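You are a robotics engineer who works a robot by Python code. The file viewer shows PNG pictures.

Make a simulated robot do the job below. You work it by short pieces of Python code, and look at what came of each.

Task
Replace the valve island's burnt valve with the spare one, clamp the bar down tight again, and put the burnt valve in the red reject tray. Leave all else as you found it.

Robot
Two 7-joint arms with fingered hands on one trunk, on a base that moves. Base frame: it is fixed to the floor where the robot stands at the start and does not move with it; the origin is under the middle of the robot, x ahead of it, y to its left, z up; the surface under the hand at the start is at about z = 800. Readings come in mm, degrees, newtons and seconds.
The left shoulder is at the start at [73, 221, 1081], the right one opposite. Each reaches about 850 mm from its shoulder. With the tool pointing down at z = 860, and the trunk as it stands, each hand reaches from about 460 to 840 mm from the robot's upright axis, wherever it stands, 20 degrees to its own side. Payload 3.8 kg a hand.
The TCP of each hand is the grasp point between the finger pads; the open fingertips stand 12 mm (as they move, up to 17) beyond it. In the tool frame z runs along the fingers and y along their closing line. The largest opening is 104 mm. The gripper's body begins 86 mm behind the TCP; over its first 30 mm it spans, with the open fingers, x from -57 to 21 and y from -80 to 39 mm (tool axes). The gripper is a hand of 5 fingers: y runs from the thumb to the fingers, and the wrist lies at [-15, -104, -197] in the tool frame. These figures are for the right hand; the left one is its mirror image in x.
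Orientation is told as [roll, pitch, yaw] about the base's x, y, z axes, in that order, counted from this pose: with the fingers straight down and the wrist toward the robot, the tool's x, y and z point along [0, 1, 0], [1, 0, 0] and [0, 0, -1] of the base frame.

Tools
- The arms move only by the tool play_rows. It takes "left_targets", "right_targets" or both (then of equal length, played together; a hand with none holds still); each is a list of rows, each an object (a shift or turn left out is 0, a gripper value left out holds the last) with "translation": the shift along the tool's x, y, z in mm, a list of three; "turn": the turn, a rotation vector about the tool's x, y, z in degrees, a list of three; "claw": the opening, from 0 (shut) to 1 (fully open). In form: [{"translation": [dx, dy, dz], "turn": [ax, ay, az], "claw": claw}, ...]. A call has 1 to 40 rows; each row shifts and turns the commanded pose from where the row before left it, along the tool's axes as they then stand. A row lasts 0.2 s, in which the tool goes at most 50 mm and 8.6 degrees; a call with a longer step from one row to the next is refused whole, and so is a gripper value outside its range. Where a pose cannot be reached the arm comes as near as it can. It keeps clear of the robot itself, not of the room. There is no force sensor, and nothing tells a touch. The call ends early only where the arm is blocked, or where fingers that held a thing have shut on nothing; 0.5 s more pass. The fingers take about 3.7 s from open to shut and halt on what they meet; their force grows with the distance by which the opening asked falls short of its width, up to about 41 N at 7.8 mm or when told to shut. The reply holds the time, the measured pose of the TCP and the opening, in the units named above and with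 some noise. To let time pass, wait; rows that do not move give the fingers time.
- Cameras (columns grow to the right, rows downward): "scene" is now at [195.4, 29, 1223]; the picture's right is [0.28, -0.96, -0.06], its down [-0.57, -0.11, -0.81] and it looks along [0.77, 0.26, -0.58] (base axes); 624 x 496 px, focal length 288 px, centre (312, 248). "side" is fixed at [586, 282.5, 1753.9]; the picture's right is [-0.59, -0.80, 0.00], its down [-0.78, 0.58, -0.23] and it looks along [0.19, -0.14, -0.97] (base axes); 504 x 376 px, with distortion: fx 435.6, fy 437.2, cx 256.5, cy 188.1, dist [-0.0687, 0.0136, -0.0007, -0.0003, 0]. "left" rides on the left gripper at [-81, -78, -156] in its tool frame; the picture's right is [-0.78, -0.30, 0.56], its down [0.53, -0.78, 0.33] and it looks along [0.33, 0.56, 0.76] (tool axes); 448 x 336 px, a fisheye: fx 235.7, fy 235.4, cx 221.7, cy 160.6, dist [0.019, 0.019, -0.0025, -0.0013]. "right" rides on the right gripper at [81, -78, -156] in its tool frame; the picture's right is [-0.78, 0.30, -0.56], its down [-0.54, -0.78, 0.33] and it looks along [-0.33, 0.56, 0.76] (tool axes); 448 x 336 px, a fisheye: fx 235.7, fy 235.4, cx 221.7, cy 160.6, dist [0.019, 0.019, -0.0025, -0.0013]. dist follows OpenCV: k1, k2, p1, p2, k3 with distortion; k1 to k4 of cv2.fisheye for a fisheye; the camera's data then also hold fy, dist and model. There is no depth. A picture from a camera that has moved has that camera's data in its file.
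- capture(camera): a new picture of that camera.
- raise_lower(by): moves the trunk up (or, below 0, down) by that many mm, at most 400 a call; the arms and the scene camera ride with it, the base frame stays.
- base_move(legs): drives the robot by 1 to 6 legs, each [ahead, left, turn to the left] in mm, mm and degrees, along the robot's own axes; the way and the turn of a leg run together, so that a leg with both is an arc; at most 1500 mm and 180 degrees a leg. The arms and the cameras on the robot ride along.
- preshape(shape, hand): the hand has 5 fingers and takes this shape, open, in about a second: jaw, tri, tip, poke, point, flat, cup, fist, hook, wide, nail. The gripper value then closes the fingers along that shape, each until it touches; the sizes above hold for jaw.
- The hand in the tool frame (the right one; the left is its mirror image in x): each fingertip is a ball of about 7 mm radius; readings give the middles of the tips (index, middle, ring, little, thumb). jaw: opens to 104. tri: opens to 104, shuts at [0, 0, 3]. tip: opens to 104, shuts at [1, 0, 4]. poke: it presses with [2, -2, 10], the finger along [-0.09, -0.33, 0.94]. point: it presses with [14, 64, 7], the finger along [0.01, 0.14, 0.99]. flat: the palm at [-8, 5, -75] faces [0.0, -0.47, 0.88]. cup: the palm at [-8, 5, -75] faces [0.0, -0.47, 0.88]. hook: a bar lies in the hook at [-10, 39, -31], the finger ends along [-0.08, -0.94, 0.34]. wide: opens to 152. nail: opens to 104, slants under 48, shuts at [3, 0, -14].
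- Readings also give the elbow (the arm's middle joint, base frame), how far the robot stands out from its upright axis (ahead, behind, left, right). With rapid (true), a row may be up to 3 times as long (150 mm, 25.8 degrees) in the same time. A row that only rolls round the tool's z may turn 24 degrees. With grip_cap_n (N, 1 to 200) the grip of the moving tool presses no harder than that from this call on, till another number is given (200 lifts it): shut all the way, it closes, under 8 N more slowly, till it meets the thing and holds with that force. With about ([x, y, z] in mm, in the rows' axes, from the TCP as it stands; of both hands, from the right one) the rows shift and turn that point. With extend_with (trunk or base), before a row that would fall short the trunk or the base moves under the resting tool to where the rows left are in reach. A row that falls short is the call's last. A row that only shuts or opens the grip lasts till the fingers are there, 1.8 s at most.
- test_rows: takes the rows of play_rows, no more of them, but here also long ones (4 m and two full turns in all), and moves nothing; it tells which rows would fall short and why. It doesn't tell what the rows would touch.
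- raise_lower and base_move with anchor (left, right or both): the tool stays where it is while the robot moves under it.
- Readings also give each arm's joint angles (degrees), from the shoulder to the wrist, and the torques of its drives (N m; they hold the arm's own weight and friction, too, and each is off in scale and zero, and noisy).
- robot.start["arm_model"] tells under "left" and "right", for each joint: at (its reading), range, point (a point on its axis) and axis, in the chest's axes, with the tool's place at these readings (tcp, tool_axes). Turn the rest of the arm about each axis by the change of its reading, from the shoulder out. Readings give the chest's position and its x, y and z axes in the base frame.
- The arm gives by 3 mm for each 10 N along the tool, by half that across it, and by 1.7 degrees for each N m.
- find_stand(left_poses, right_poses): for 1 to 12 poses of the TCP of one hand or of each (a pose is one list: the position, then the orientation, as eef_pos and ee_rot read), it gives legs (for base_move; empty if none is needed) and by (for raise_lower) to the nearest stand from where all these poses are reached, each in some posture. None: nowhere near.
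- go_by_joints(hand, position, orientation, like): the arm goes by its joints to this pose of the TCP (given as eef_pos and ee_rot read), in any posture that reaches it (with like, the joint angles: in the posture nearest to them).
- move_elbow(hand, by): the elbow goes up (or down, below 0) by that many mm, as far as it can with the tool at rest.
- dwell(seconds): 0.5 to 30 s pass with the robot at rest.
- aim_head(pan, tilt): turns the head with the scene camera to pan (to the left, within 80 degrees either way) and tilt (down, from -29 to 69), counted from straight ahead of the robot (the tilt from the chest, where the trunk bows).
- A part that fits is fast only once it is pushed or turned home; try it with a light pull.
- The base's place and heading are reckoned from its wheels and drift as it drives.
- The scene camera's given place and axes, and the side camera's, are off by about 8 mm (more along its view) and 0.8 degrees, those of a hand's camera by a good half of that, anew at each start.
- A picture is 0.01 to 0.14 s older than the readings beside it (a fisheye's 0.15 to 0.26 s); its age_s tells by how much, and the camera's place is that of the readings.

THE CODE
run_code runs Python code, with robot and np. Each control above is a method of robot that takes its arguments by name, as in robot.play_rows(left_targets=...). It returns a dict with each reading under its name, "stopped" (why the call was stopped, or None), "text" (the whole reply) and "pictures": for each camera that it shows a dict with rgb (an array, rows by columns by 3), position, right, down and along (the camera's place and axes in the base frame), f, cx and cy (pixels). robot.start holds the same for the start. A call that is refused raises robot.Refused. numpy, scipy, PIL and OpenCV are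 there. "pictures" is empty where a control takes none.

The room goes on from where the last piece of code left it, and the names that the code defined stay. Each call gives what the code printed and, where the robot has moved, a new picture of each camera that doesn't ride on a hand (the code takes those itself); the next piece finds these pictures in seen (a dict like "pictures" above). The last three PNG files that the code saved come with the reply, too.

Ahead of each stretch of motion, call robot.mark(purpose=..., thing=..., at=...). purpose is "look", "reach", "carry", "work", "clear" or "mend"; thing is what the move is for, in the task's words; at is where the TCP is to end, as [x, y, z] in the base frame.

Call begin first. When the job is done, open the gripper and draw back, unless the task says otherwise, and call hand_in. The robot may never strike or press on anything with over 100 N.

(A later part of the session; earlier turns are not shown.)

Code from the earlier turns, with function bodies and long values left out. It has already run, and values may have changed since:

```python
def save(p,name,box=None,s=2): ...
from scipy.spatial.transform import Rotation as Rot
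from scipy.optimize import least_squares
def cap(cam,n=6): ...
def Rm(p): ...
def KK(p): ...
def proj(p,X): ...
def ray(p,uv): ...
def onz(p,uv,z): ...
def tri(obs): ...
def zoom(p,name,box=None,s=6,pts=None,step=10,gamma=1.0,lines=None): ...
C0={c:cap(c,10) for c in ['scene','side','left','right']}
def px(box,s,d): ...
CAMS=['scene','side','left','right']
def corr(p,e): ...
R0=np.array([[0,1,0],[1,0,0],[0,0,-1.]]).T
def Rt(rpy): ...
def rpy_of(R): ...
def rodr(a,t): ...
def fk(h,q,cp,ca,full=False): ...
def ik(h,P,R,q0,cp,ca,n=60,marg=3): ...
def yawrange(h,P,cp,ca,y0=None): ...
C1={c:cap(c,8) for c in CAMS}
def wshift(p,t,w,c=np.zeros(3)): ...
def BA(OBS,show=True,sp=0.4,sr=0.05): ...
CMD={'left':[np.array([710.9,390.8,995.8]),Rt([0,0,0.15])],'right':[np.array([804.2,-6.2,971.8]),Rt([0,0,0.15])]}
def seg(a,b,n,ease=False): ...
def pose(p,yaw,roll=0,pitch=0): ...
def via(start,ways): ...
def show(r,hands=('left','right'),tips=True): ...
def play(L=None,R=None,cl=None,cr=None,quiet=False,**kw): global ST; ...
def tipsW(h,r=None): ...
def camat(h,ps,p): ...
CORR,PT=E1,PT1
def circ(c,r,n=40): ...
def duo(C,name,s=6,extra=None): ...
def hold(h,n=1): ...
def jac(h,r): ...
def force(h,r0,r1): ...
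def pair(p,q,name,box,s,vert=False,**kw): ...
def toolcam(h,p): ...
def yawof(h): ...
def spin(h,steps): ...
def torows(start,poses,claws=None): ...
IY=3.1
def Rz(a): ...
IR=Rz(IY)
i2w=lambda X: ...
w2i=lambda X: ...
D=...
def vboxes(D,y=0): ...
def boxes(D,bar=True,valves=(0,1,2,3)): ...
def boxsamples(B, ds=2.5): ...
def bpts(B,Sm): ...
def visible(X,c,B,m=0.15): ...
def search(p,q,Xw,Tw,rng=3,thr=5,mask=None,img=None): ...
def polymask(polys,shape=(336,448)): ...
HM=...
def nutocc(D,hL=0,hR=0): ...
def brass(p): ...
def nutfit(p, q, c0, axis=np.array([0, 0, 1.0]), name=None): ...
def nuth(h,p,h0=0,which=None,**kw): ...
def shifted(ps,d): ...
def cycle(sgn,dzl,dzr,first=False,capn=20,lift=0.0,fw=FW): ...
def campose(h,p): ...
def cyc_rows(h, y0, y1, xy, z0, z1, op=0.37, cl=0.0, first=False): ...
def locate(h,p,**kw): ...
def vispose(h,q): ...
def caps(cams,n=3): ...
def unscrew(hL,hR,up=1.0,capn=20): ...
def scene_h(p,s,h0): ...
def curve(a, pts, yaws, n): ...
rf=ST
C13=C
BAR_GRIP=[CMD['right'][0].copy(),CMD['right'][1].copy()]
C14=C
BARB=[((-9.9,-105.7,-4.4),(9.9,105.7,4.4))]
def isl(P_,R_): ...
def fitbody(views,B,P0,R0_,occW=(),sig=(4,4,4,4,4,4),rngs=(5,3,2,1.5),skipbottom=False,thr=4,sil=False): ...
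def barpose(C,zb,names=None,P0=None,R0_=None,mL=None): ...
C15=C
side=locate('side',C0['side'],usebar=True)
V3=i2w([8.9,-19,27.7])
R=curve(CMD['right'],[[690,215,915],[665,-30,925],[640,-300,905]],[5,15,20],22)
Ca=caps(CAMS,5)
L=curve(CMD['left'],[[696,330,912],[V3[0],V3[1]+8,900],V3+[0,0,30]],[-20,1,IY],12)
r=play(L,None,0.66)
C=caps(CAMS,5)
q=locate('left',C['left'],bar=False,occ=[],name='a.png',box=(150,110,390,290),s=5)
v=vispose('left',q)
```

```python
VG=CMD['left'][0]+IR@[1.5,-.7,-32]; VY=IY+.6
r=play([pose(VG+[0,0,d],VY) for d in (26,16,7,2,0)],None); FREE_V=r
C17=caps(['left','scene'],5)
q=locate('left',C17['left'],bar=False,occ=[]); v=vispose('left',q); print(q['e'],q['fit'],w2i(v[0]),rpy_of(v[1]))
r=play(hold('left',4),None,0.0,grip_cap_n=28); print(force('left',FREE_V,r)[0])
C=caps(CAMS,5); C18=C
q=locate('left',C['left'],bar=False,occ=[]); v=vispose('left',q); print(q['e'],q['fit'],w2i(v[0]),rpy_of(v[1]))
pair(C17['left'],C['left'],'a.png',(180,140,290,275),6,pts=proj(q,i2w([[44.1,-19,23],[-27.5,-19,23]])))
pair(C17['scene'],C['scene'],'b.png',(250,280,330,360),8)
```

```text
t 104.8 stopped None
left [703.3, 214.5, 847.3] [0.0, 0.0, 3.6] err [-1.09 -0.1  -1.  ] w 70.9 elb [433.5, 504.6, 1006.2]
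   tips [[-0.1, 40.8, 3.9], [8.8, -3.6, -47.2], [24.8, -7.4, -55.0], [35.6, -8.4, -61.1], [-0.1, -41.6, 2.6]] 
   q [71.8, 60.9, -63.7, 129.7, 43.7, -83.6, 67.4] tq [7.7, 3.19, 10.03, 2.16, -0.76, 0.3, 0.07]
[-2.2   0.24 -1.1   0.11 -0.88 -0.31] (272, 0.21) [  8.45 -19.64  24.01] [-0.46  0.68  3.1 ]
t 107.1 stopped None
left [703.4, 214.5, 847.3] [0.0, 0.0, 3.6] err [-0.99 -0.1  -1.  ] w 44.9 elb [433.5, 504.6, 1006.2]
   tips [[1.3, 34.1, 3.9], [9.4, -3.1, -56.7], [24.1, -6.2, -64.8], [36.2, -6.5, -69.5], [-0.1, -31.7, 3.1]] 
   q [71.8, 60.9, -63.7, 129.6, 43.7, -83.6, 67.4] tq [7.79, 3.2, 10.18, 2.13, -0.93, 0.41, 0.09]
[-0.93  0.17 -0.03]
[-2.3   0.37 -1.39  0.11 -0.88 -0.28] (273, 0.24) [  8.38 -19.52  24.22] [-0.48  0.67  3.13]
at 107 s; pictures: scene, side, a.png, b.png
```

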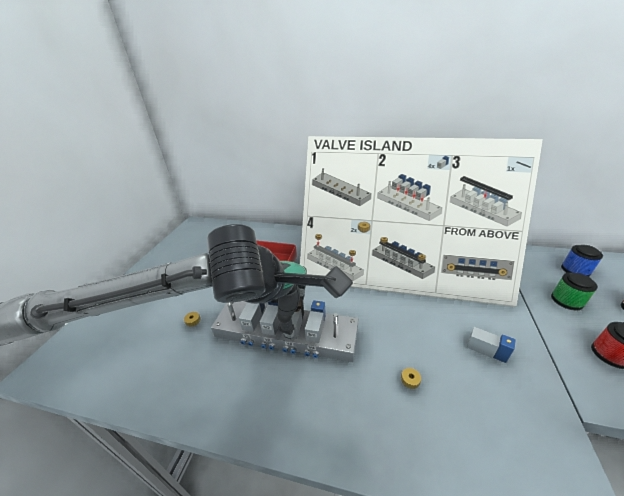

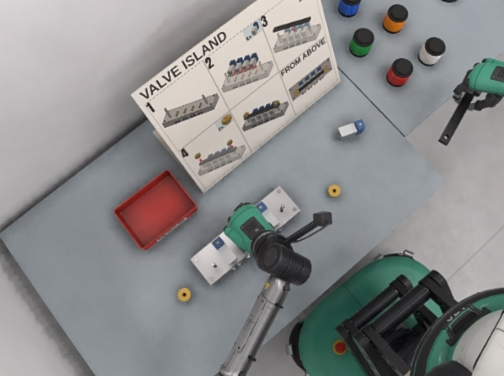

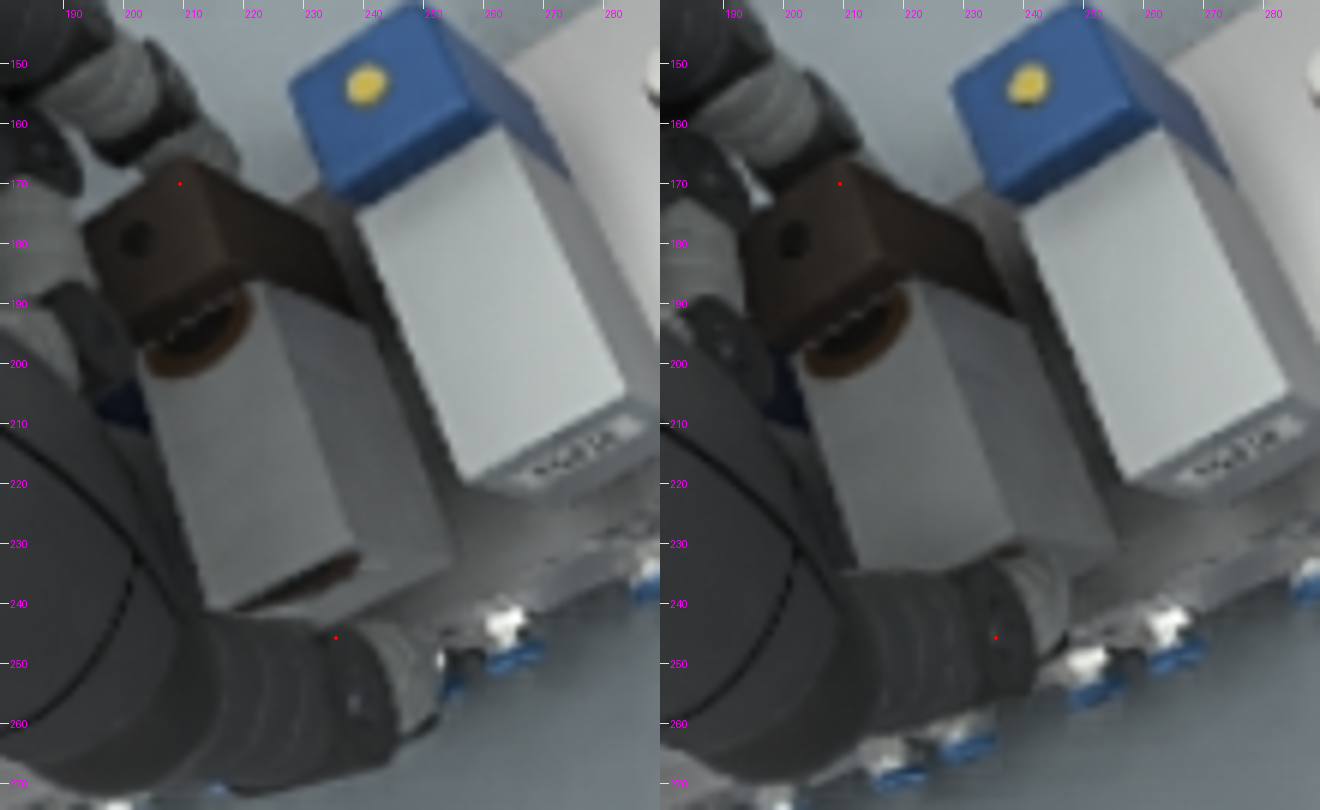

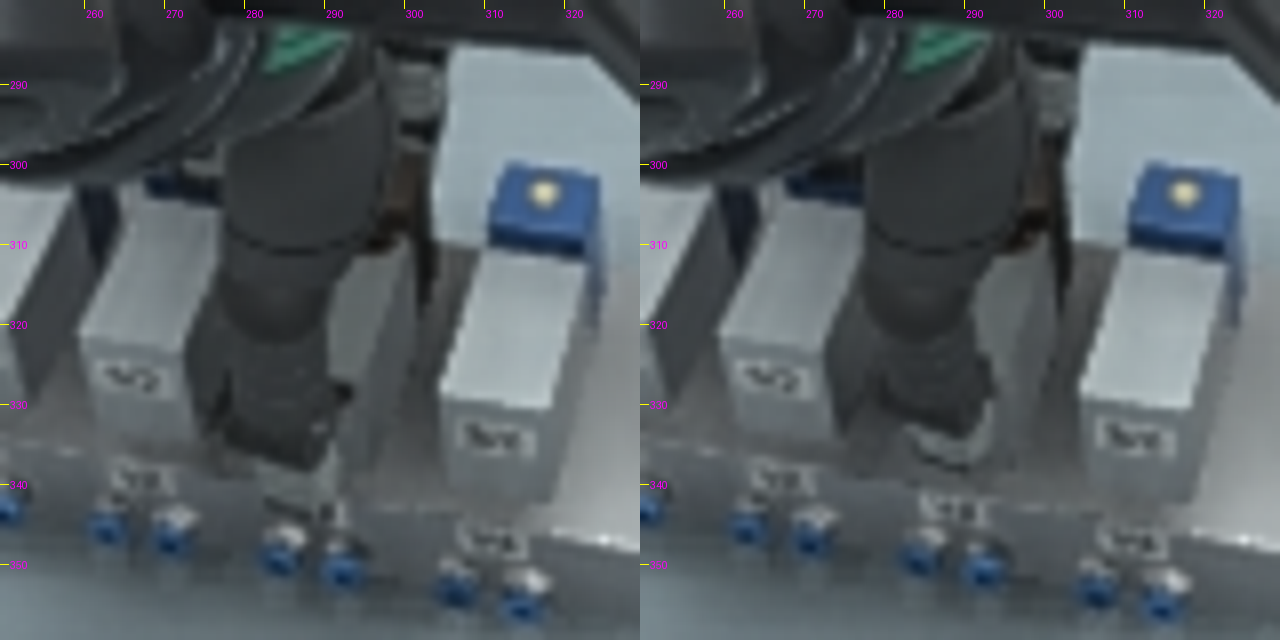

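```python
robot.mark(purpose='work',thing='burnt valve (pull off its seat)',at=list(VG+[0,0,8]))
r=play([pose(VG+[0,0,d],VY) for d in (1,3,5.5,8)],None); print(force('left',FREE_V,r)[0])
C=caps(CAMS,5); C19=C
VB=np.array(vboxes(D),float)
HMV=polymask([[(0,198),(45,200),(90,148),(130,117),(160,115),(205,128),(218,160),(205,166),(190,180),(200,200),(196,215),(208,230),(246,228),(252,245),(240,262),(200,274),(145,245),(110,300),(110,336),(0,336)]])
def valvepose(C,dz,name=None,P0=None,R0_=None):
    occ=[VB[0]+[0,-19,dz],VB[1]+[0,-19,dz]]
    q=locate('left',C['left'],bar=False,valves=(0,1,3),occ=occ); v=vispose('left',q)
    P_,R_,pts,res=fitbody([(C['left'],q,HMV)],VB,i2w([0,-19,dz]) if P0 is None else P0,IR if R0_ is None else R0_,occW=boxes(D,False,(0,1,3))[1:],sig=(2,2,2,3,3,3),thr=3,rngs=(4,3,2,1.5))
    print('valve',isl(P_,R_),round(res,2),'hand',w2i(v[0]),rpy_of(v[1]),q['fit'],'in tool',v[1].T@(P_-v[0]))
    if name: zoom(C['left'],name,(180,140,310,275),7,pts=pts[0])
    return P_,R_,q
valvepose(C17,0);valvepose(C18,0);_=valvepose(C,6,'b.png')
pair(C18['left'],C['left'],'a.png',(180,140,290,275),6)
```

```text
t 108.2 stopped None
left [703.8, 213.9, 856.2] [0.0, 0.0, 3.6] err [-0.59 -0.7  -0.1 ] w 45.0 elb [430.5, 501.4, 1005.6]
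   tips [[1.6, 33.2, 4.2], [9.5, -3.1, -58.0], [25.4, -4.1, -66.1], [37.1, -6.5, -71.0], [0.2, -32.2, 3.1]] 
   q [72.5, 60.8, -63.0, 129.9, 44.8, -84.6, 67.1] tq [7.91, 3.22, 10.34, 1.94, -0.89, 0.33, 0.08]
[-0.54 -0.14 -0.32]
valve (array([  0.35, -18.16,  -0.72]), array([ 0.65, -0.24, -0.74])) 0.1 hand [  8.41 -19.62  24.05] [-0.47  0.69  3.1 ] (249, 0.22) in tool [ 1.67 -7.77 24.85]
valve (array([  0.74, -18.06,  -0.67]), array([ 0.66, -0.62,  0.75])) 0.13 hand [  8.33 -19.5   24.32] [-0.5   0.68  3.12] (252, 0.23) in tool [ 1.66 -7.3  25.06]
valve (array([  0.63, -18.07,   5.48]), array([ 0.82, -0.61,  0.04])) 0.1 hand [  8.65 -19.73  30.09] [-0.49  0.66  3.15] (264, 0.21) in tool [ 1.87 -7.73 24.69]
at 108 s; pictures: scene, side, b.png, a.png
```

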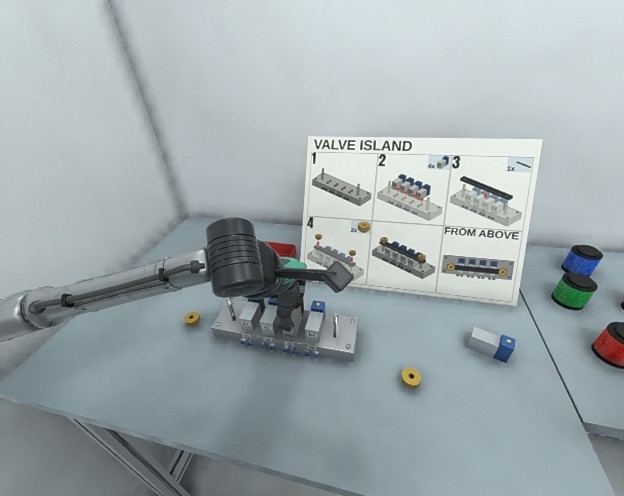

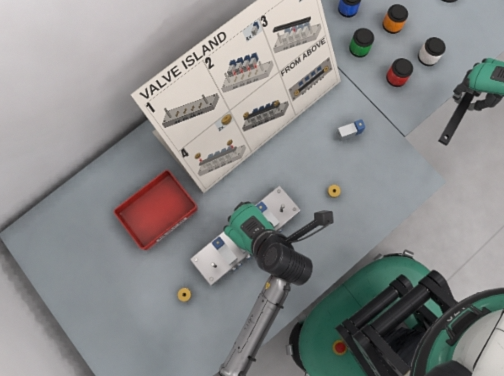

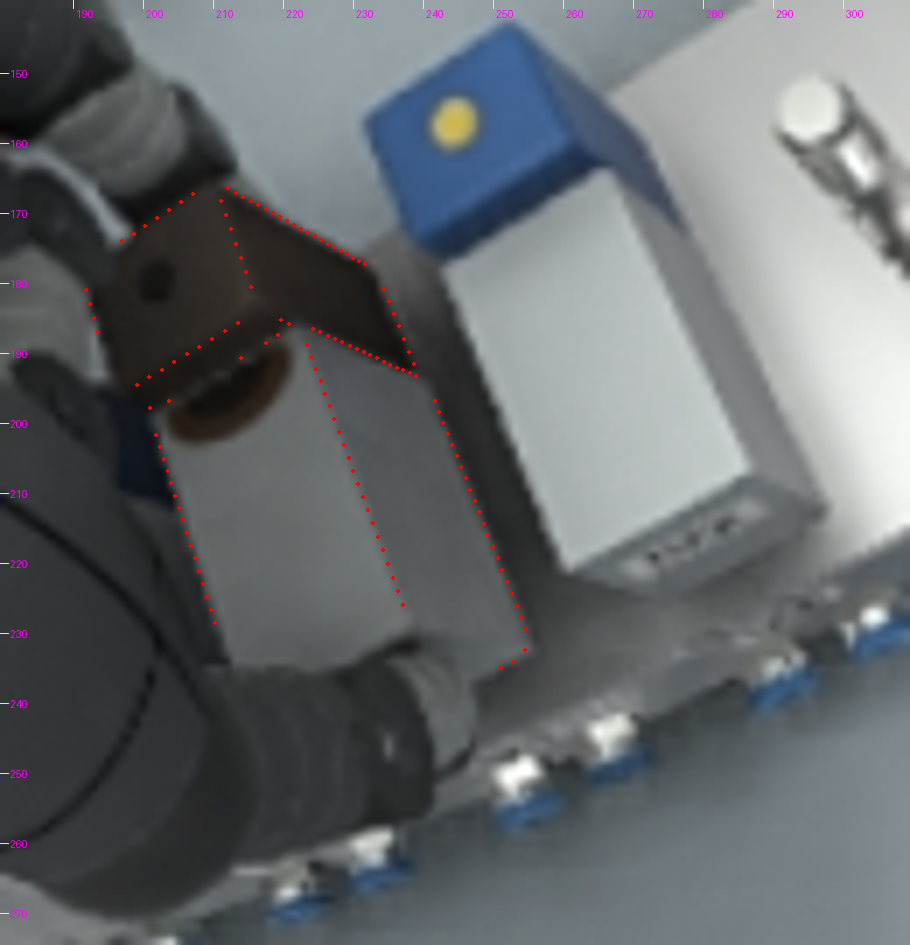

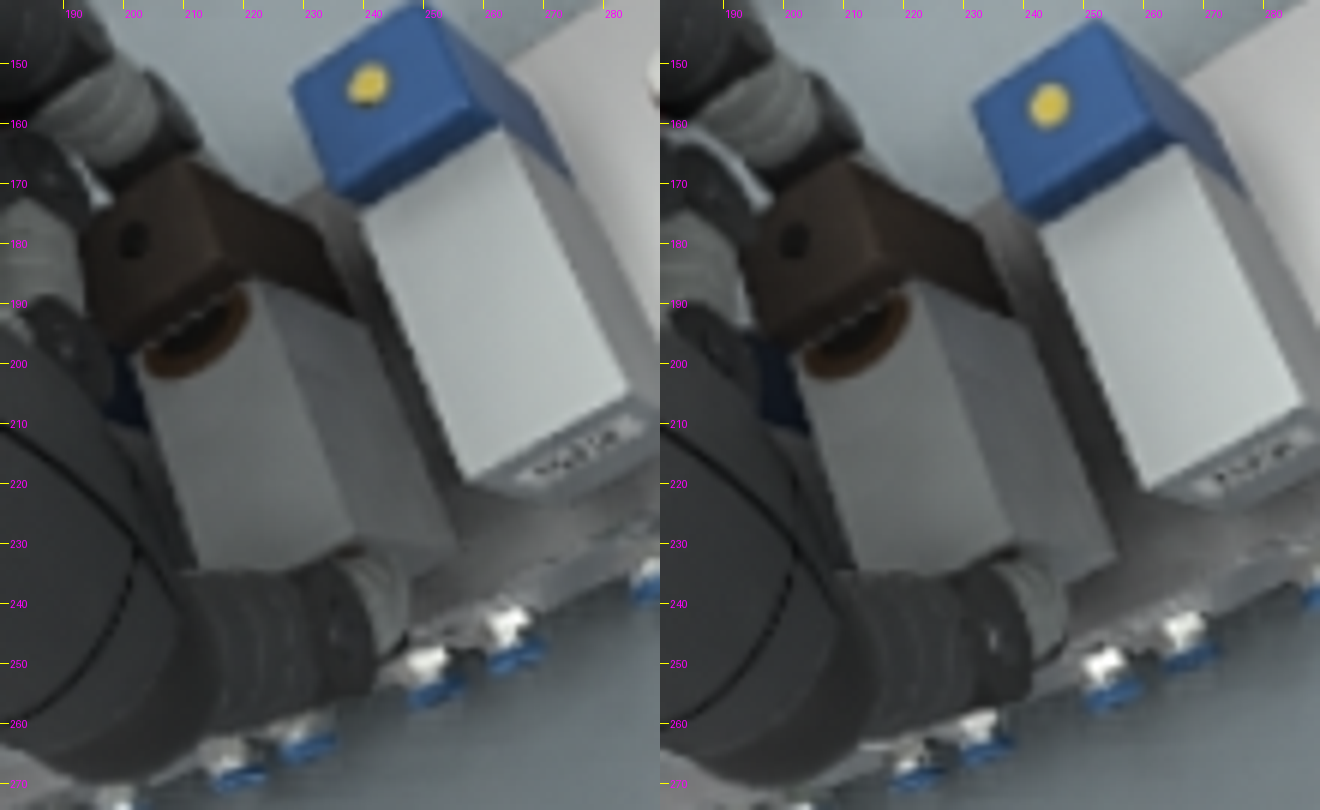

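```python
qs=locate('scene',C1['scene'],usebar=True); ql=locate('left',C1['left'],usebar=True)
for (u,v),a,b in zip([(57,848),(270,680),(392,830),(178,1000)],[(551,345),(708,225),(793,320),(612,458)],[(479,480),(593,489),(571,548),(439,535)]):
    print(tri([(side,np.array([100+u/4-.5,v/4-.5])),(ql,np.array(a)/2.5-.5),(qs,np.array(b)/2-.5)]))
TR=np.array([859,363.]);TY=-58
L=[pose(VG+[0,0,d],VY) for d in (13,22,35,50)]
L+=curve(L[-1],[[725,232,918],[820,340,905],[*TR,860],[*TR,832]],[-3,-45,TY,TY],15)
t=robot.test_rows(left_targets=torows(CMD['left'],L))['text'];print(t)
if t.startswith('every'):
    robot.mark(purpose='carry',thing='burnt valve (to the red reject tray)',at=[*TR,824])
    r=play(L,None); rf=r
    C=caps(CAMS,5); C20=C
    zoom(C['left'],'a.png',None,2.5,step=50); zoom(C['scene'],'b.png',(195,215,375,375),6); zoom(C['side'],'c.png',(185,180,310,290),9)
```

```text
(array([908.56, 432.75, 835.52]), [array([ 0.3, -0.3]), array([-0.4, -0.2]), array([-0.3,  0.3])])
(array([916.15, 288.36, 837.02]), [array([ 0.2, -0.3]), array([-0.3, -1.8]), array([-1.1,  1.1])])
(array([812.79, 280.21, 835.51]), [array([-0. , -2.3]), array([ 1.7, -0.2]), array([-2.7,  0.7])])
(array([802.78, 424.63, 834.39]), [array([ 0.4, -0.6]), array([-0.7,  0.3]), array([-0.1,  0.2])])
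every row is in reach
left fingertips at the last pose, as now bent (base frame): [[877.0, 335.0, 828.0], [865.0, 370.0, 890.0], [878.0, 379.0, 898.0], [887.0, 387.0, 903.0], [842.0, 390.0, 829.0]]
t 112.9 stopped None
left [857.7, 362.7, 833.5] [-0.2, -0.1, -58.0] err [-1.3 -0.3  1.5] w 44.5 elb [486.2, 460.0, 1007.2]
   tips [[1.6, 33.2, 4.2], [9.5, -3.1, -58.0], [25.4, -4.1, -66.1], [37.1, -6.5, -71.0], [0.8, -32.3, 2.4]] 
   q [78.6, 47.0, -54.1, 58.0, 97.1, -74.1, -56.2] tq [11.73, 3.98, 9.4, 3.58, 0.76, 0.55, 0.08]
at 113 s; pictures: scene, side, a.png, b.png, c.png
```

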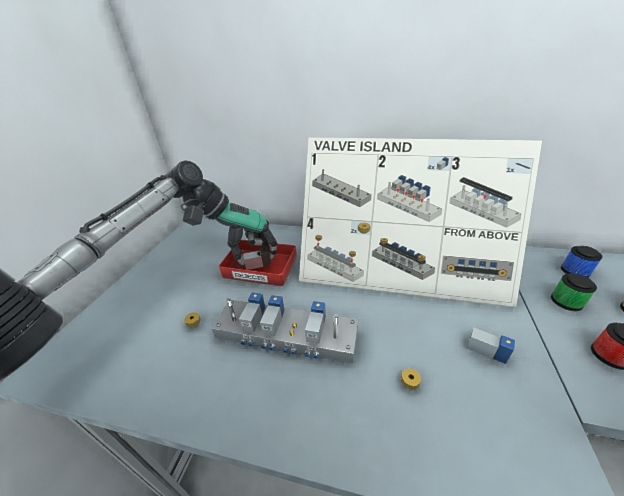

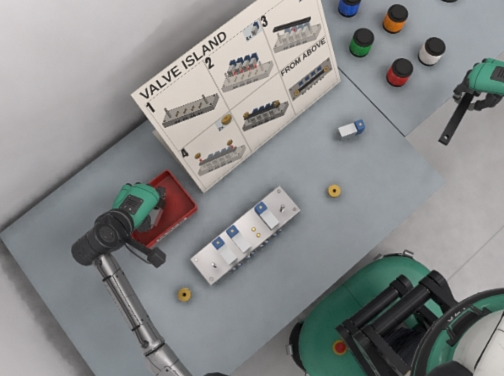

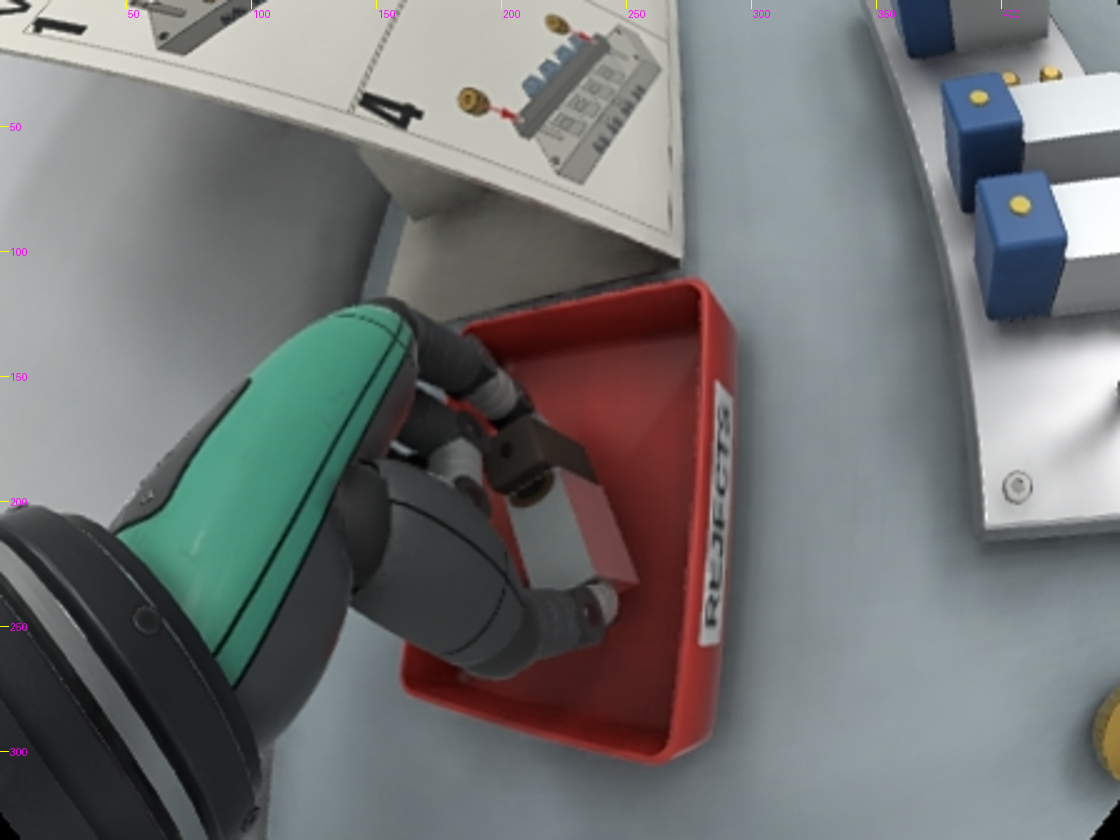

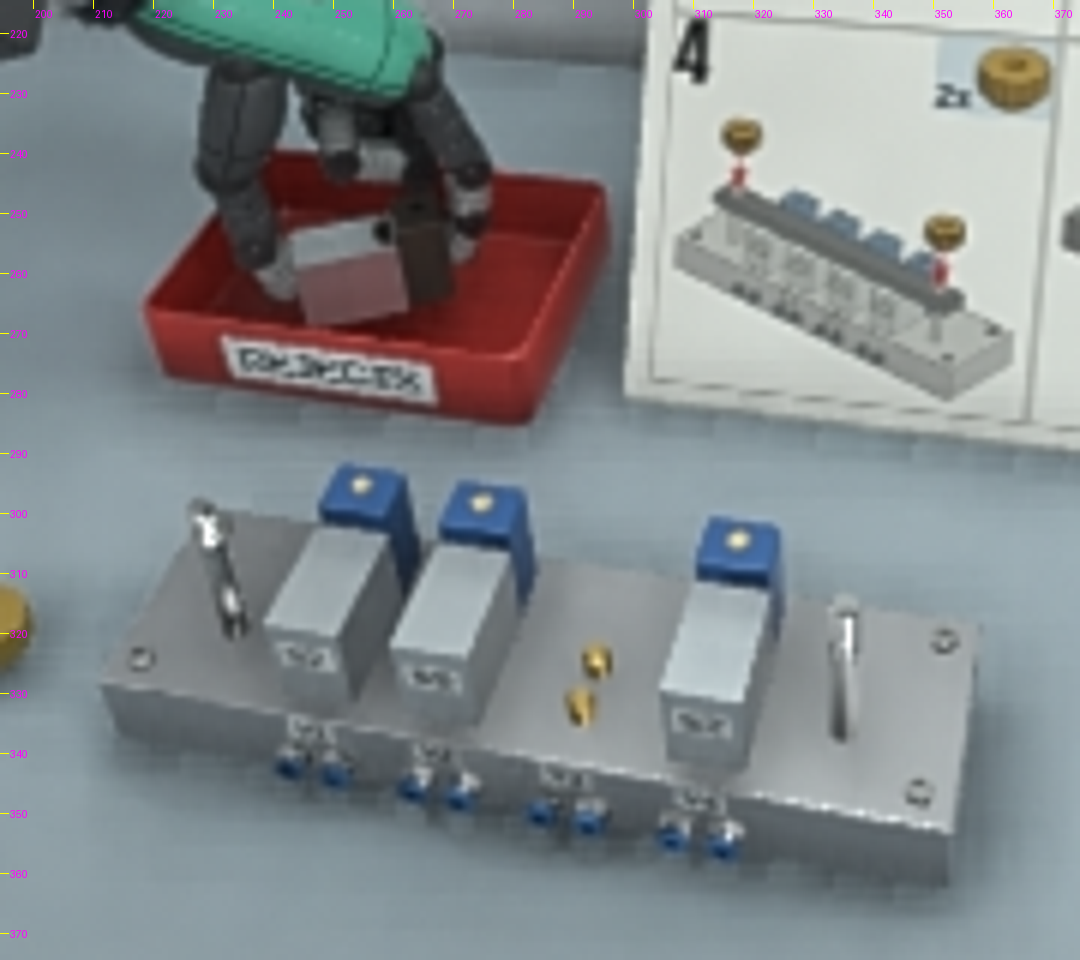

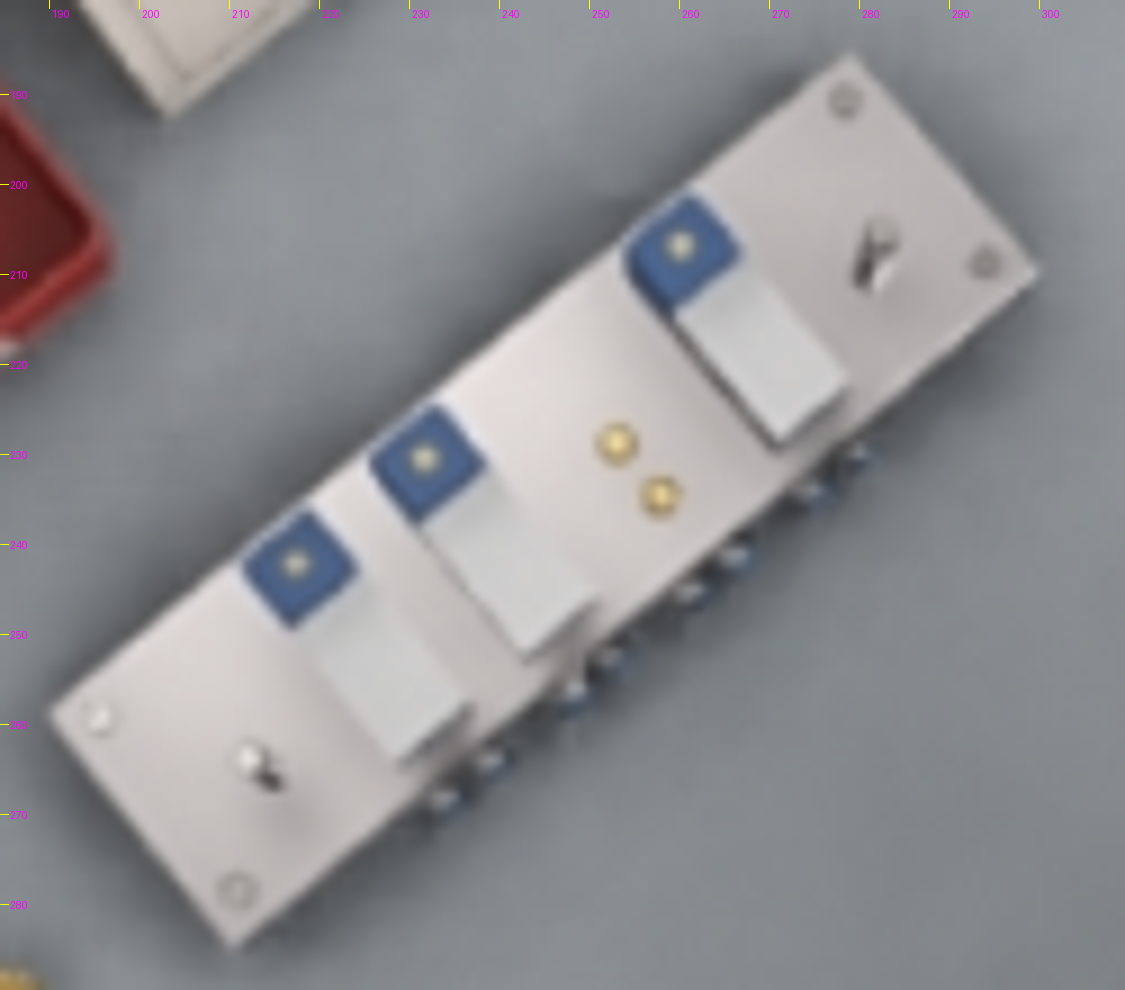

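```python
r=play([pose([*TR,z],TY) for z in (828,825.5,824)],None); print(force('left',rf,r)[0])
qs=locate('scene',C20['scene'],bar=False,valves=(0,1,3),occ=[])
Rsp=Rz(-106); P0=np.r_[(PT['sp']-Rsp@[29,0,0])[:2],797.2]
for V in ([(C1['scene'],corr(C1['scene'],CORR['scene']),None),(C0['side'],corr(C0['side'],CORR['side']),None)],[(C20['scene'],qs,None),(C20['side'],side,None)]):
    P_,R_,pts,res=fitbody(V,VB,P0,Rsp,sig=(8,8,2,.5,.5,10),rngs=(3,2,1.5,1.5))
    print(P_,Rot.from_matrix(R_).as_euler('xyz',degrees=True),res)
zoom(C20['scene'],'a.png',(455,315,530,375),12,pts=pts[0]);zoom(C20['side'],'b.png',(325,105,380,155),14,pts=pts[1])
```

```text
t 113.8 stopped None
left [858.4, 363.1, 824.4] [-0.2, -0.2, -58.0] err [-0.6  0.1  0.4] w 44.5 elb [487.3, 457.3, 1005.9]
   tips [[1.6, 33.2, 4.2], [9.5, -3.1, -58.0], [25.4, -4.1, -66.1], [37.1, -6.5, -71.0], [0.8, -32.3, 2.4]] 
   q [77.9, 46.8, -54.1, 57.8, 97.1, -73.4, -56.7] tq [10.2, 3.66, 8.59, 3.47, 0.61, 0.42, 0.09]
[0.08 0.41 2.41]
[754.44 -90.39 795.41] [   0.25   -0.01 -107.41] 0.13514380984278754
[753.55 -91.69 795.49] [   0.16   -0.24 -106.58] 0.16610798625718437
at 114 s; pictures: scene, side, a.png, b.png
```

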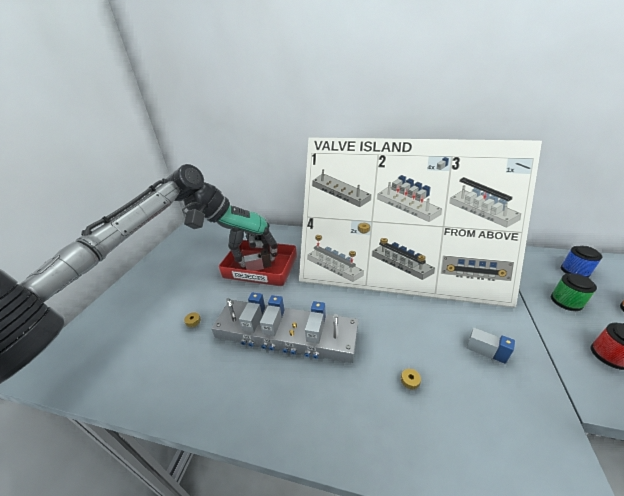

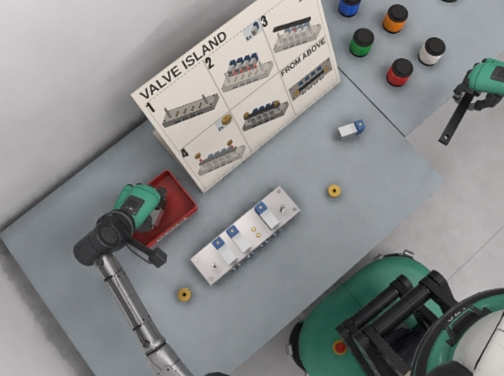

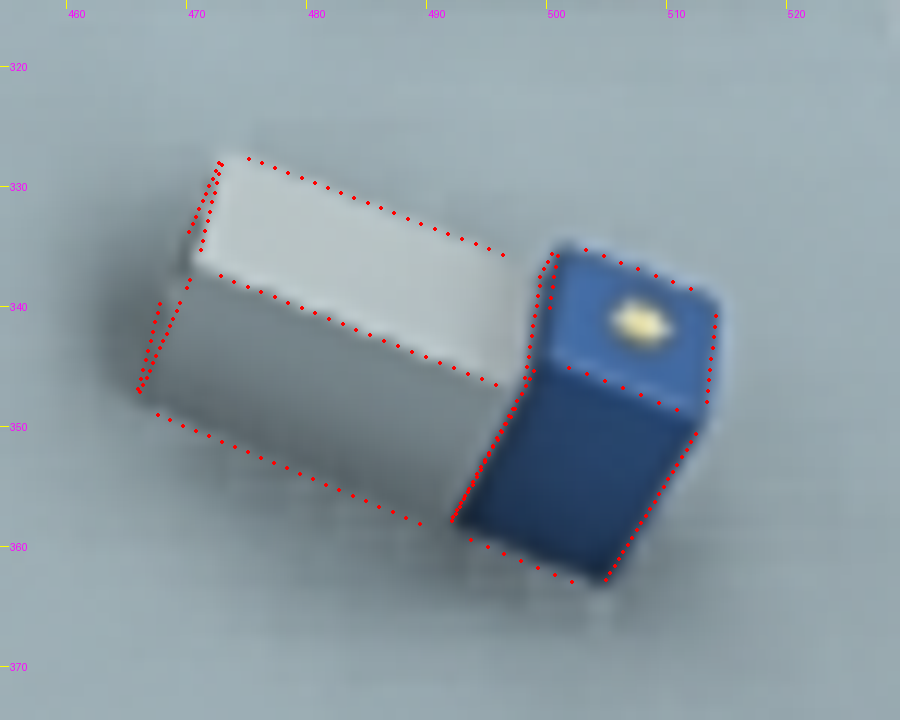

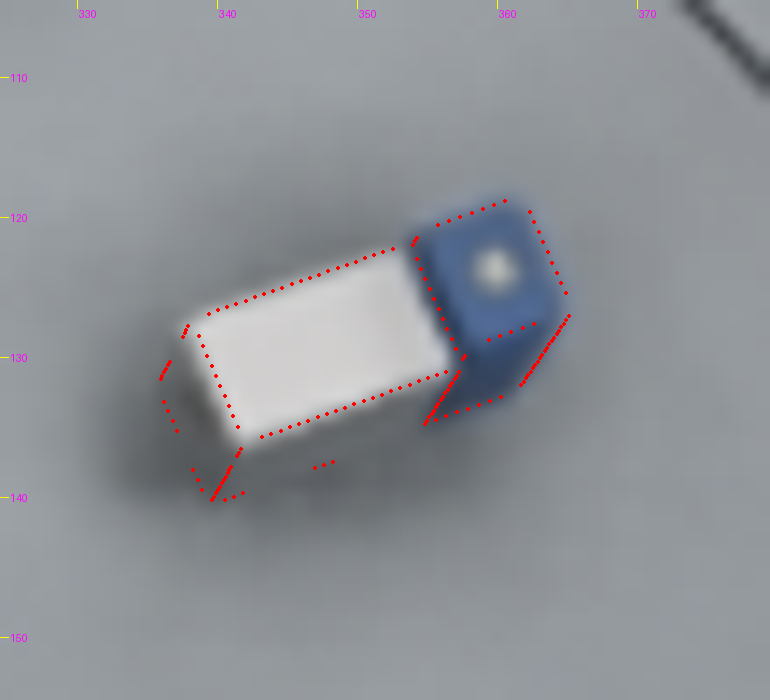

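```python
SPY=-107.0; SPO=np.array([754,-91,797.]); SG=SPO+Rz(SPY)@[8.5,0,25.5]
L1=hold('left')+[pose([*TR,z],TY) for z in (828,842,862)]
L2=curve(L1[-1],[[845,362,893],[795,348,910],[755,200,920],[SG[0]+1,SG[1]+25,890],SG+[0,0,32]],[-59,-63,-80,-104,SPY],20)
t=robot.test_rows(left_targets=torows(CMD['left'],L1+L2+[pose(SG,SPY)]))['text'];print(t)
print(max(np.linalg.norm(d['translation']) for d in torows(CMD['left'],L1+L2)))
if t.startswith('every'):
    robot.mark(purpose='clear',thing='burnt valve',at=[*TR,862])
    r=play(L1,None,0.66,quiet=True)
    robot.mark(purpose='reach',thing='spare valve',at=list(SG))
    r=play(L2,None,0.66); rf=r
    C=caps(CAMS,5); C21=C
    tc=toolcam('left',C['left']); qc=corr(camat('left',CMD['left'],C['left']),CORR['left'])
    P_,R_,pts,res=fitbody([(C['left'],qc,HM['left'])],VB,SPO,Rz(SPY),sig=(8,8,1.5,.7,.7,5),thr=3)
    print(P_,Rot.from_matrix(R_).as_euler('xyz',degrees=True),res)
    zoom(C['left'],'a.png',(180,140,310,275),7,pts=pts[0]); zoom(C['right'],'b.png',None,2,step=50)
```

```text
every row is in reach
left fingertips at the last pose, as now bent (base frame): [[742.0, -131.0, 818.0], [760.0, -99.0, 880.0], [775.0, -103.0, 888.0], [788.0, -105.0, 893.0], [761.0, -69.0, 819.0]]
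40.18880073117385
t 120.4 stopped None
left [749.4, -98.6, 854.0] [-0.3, 0.1, -106.9] err [-2.11  0.53 -0.5 ] w 68.8 elb [566.3, 227.3, 1013.4]
   tips [[0.1, 41.3, 4.1], [9.1, -3.7, -46.9], [26.1, -7.0, -54.9], [36.3, -8.1, -60.7], [0.0, -42.6, 3.0]] 
   q [87.3, -0.8, -67.4, 55.1, 95.0, -78.2, -57.1] tq [11.51, -1.54, 8.47, 3.77, 0.58, 0.61, 0.12]
[756.67 -89.38 795.51] [   0.98   -0.13 -106.84] 0.14183644088097963
at 120 s; pictures: scene, side, a.png, b.png
```

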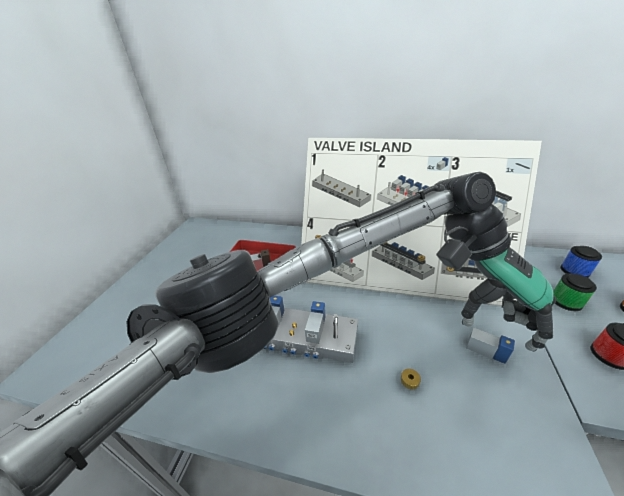

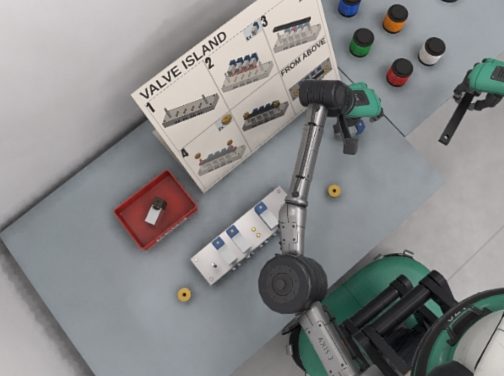

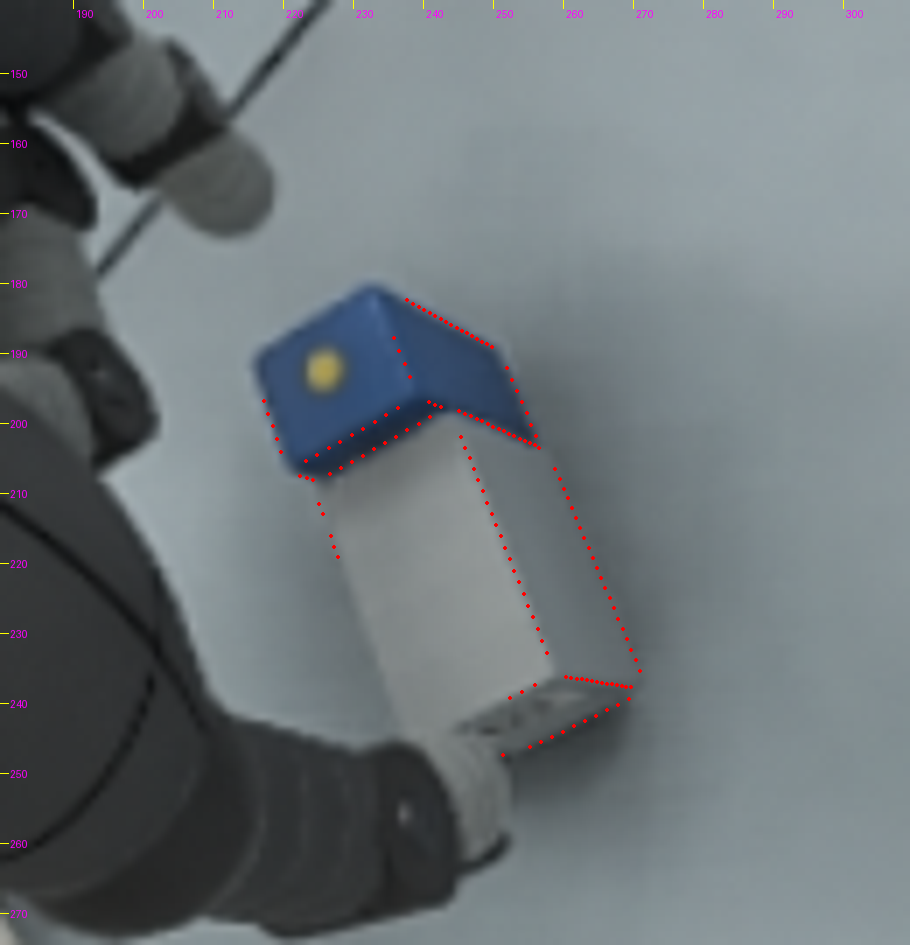

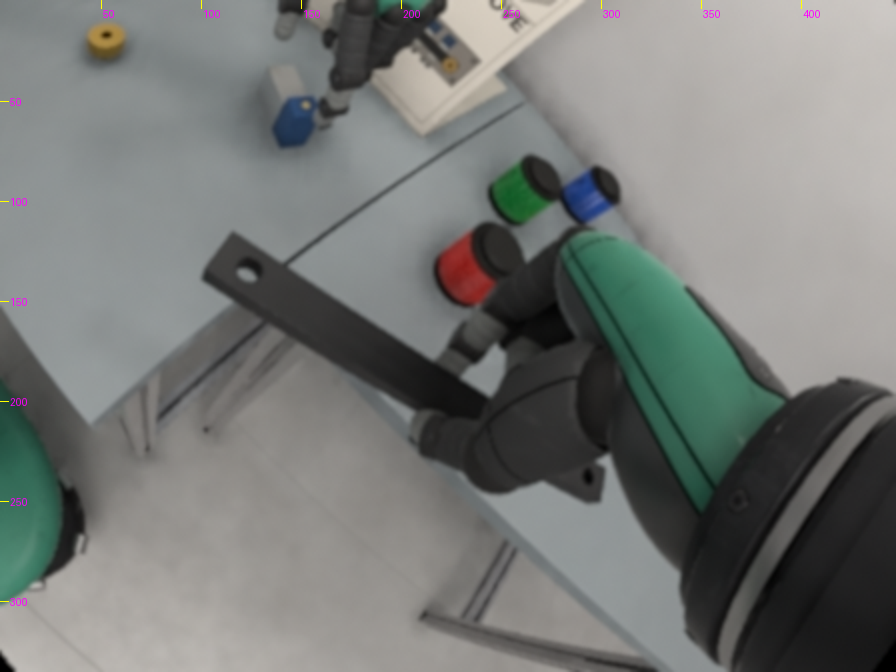

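```python
SG=P_-Rt([0,0,SPY])@[1.4,-7.8,25.2]; print(SG)
r=play([pose(SG+[0,0,d],SPY) for d in (27,16,7,2,0)],None); rf=r
C22=caps(['left'],5)
def inhand(p,P0=np.array([1.67,-7.77,24.85])):
    Rv=R0.T
    P_,R_,pts,res=fitbody([(p,toolcam('left',p),HMV)],VB,P0,Rv,sig=(2,2,2,3,3,3),thr=3,rngs=(4,3,2,1.5))
    print('in tool',P_,Rot.from_matrix(Rv.T@R_).as_euler('xyz',degrees=True),round(res,2)); return P_,R_,pts
inhand(C17['left']);P_,R_,pts=inhand(C22['left'])
pair(C17['left'],C22['left'],'a.png',(180,140,290,275),6,pts=pts[0])
if np.abs(P_-[1.67,-7.77,24.85]).max()<2.5:
    r=play(hold('left',4),None,0.0,grip_cap_n=28); print(force('left',rf,r)[0])
    C23=caps(['left'],5); inhand(C19['left']);P_,R_,pts=inhand(C23['left'])
    pair(C19['left'],C23['left'],'b.png',(180,140,290,275),6,pts=pts[0])
```

```text
[753.05 -96.43 820.71]
t 121.7 stopped None
left [750.8, -97.0, 821.0] [-0.2, -0.1, -106.8] err [-2.25 -0.57  0.29] w 68.8 elb [565.0, 231.5, 1002.0]
   tips [[0.1, 41.3, 4.1], [9.1, -3.7, -46.9], [26.1, -7.0, -54.9], [36.3, -8.1, -60.7], [0.0, -42.6, 3.0]] 
   q [84.2, -0.8, -68.0, 53.7, 93.6, -76.2, -59.8] tq [11.71, -2.0, 8.15, 3.7, 0.68, 0.51, 0.04]
in tool [ 1.8  -7.62 25.13] [ 1.09 -0.77 -0.74] 0.1
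in tool [ 2.7  -8.95 25.37] [ 1.77 -1.97 -0.47] 0.11
t 123.8 stopped None
left [751.0, -96.9, 821.1] [-0.2, -0.1, -106.8] err [-2.05 -0.47  0.39] w 45.6 elb [565.0, 231.5, 1002.0]
   tips [[-0.7, 32.3, 3.5], [8.2, -2.9, -58.6], [25.6, -6.1, -64.6], [35.7, -6.7, -69.8], [-0.3, -32.7, 2.6]] 
   q [84.3, -0.8, -68.0, 53.7, 93.6, -76.2, -59.7] tq [11.92, -2.22, 8.43, 3.87, 0.74, 0.52, 0.05]
[ 0.08  0.   -0.64]
in tool [ 1.96 -7.61 24.89] [ 1.27 -1.23 -0.01] 0.1
in tool [ 2.14 -8.73 25.  ] [ 1.68 -1.38 -1.39] 0.11
at 124 s; pictures: scene, side, a.png, b.png
```

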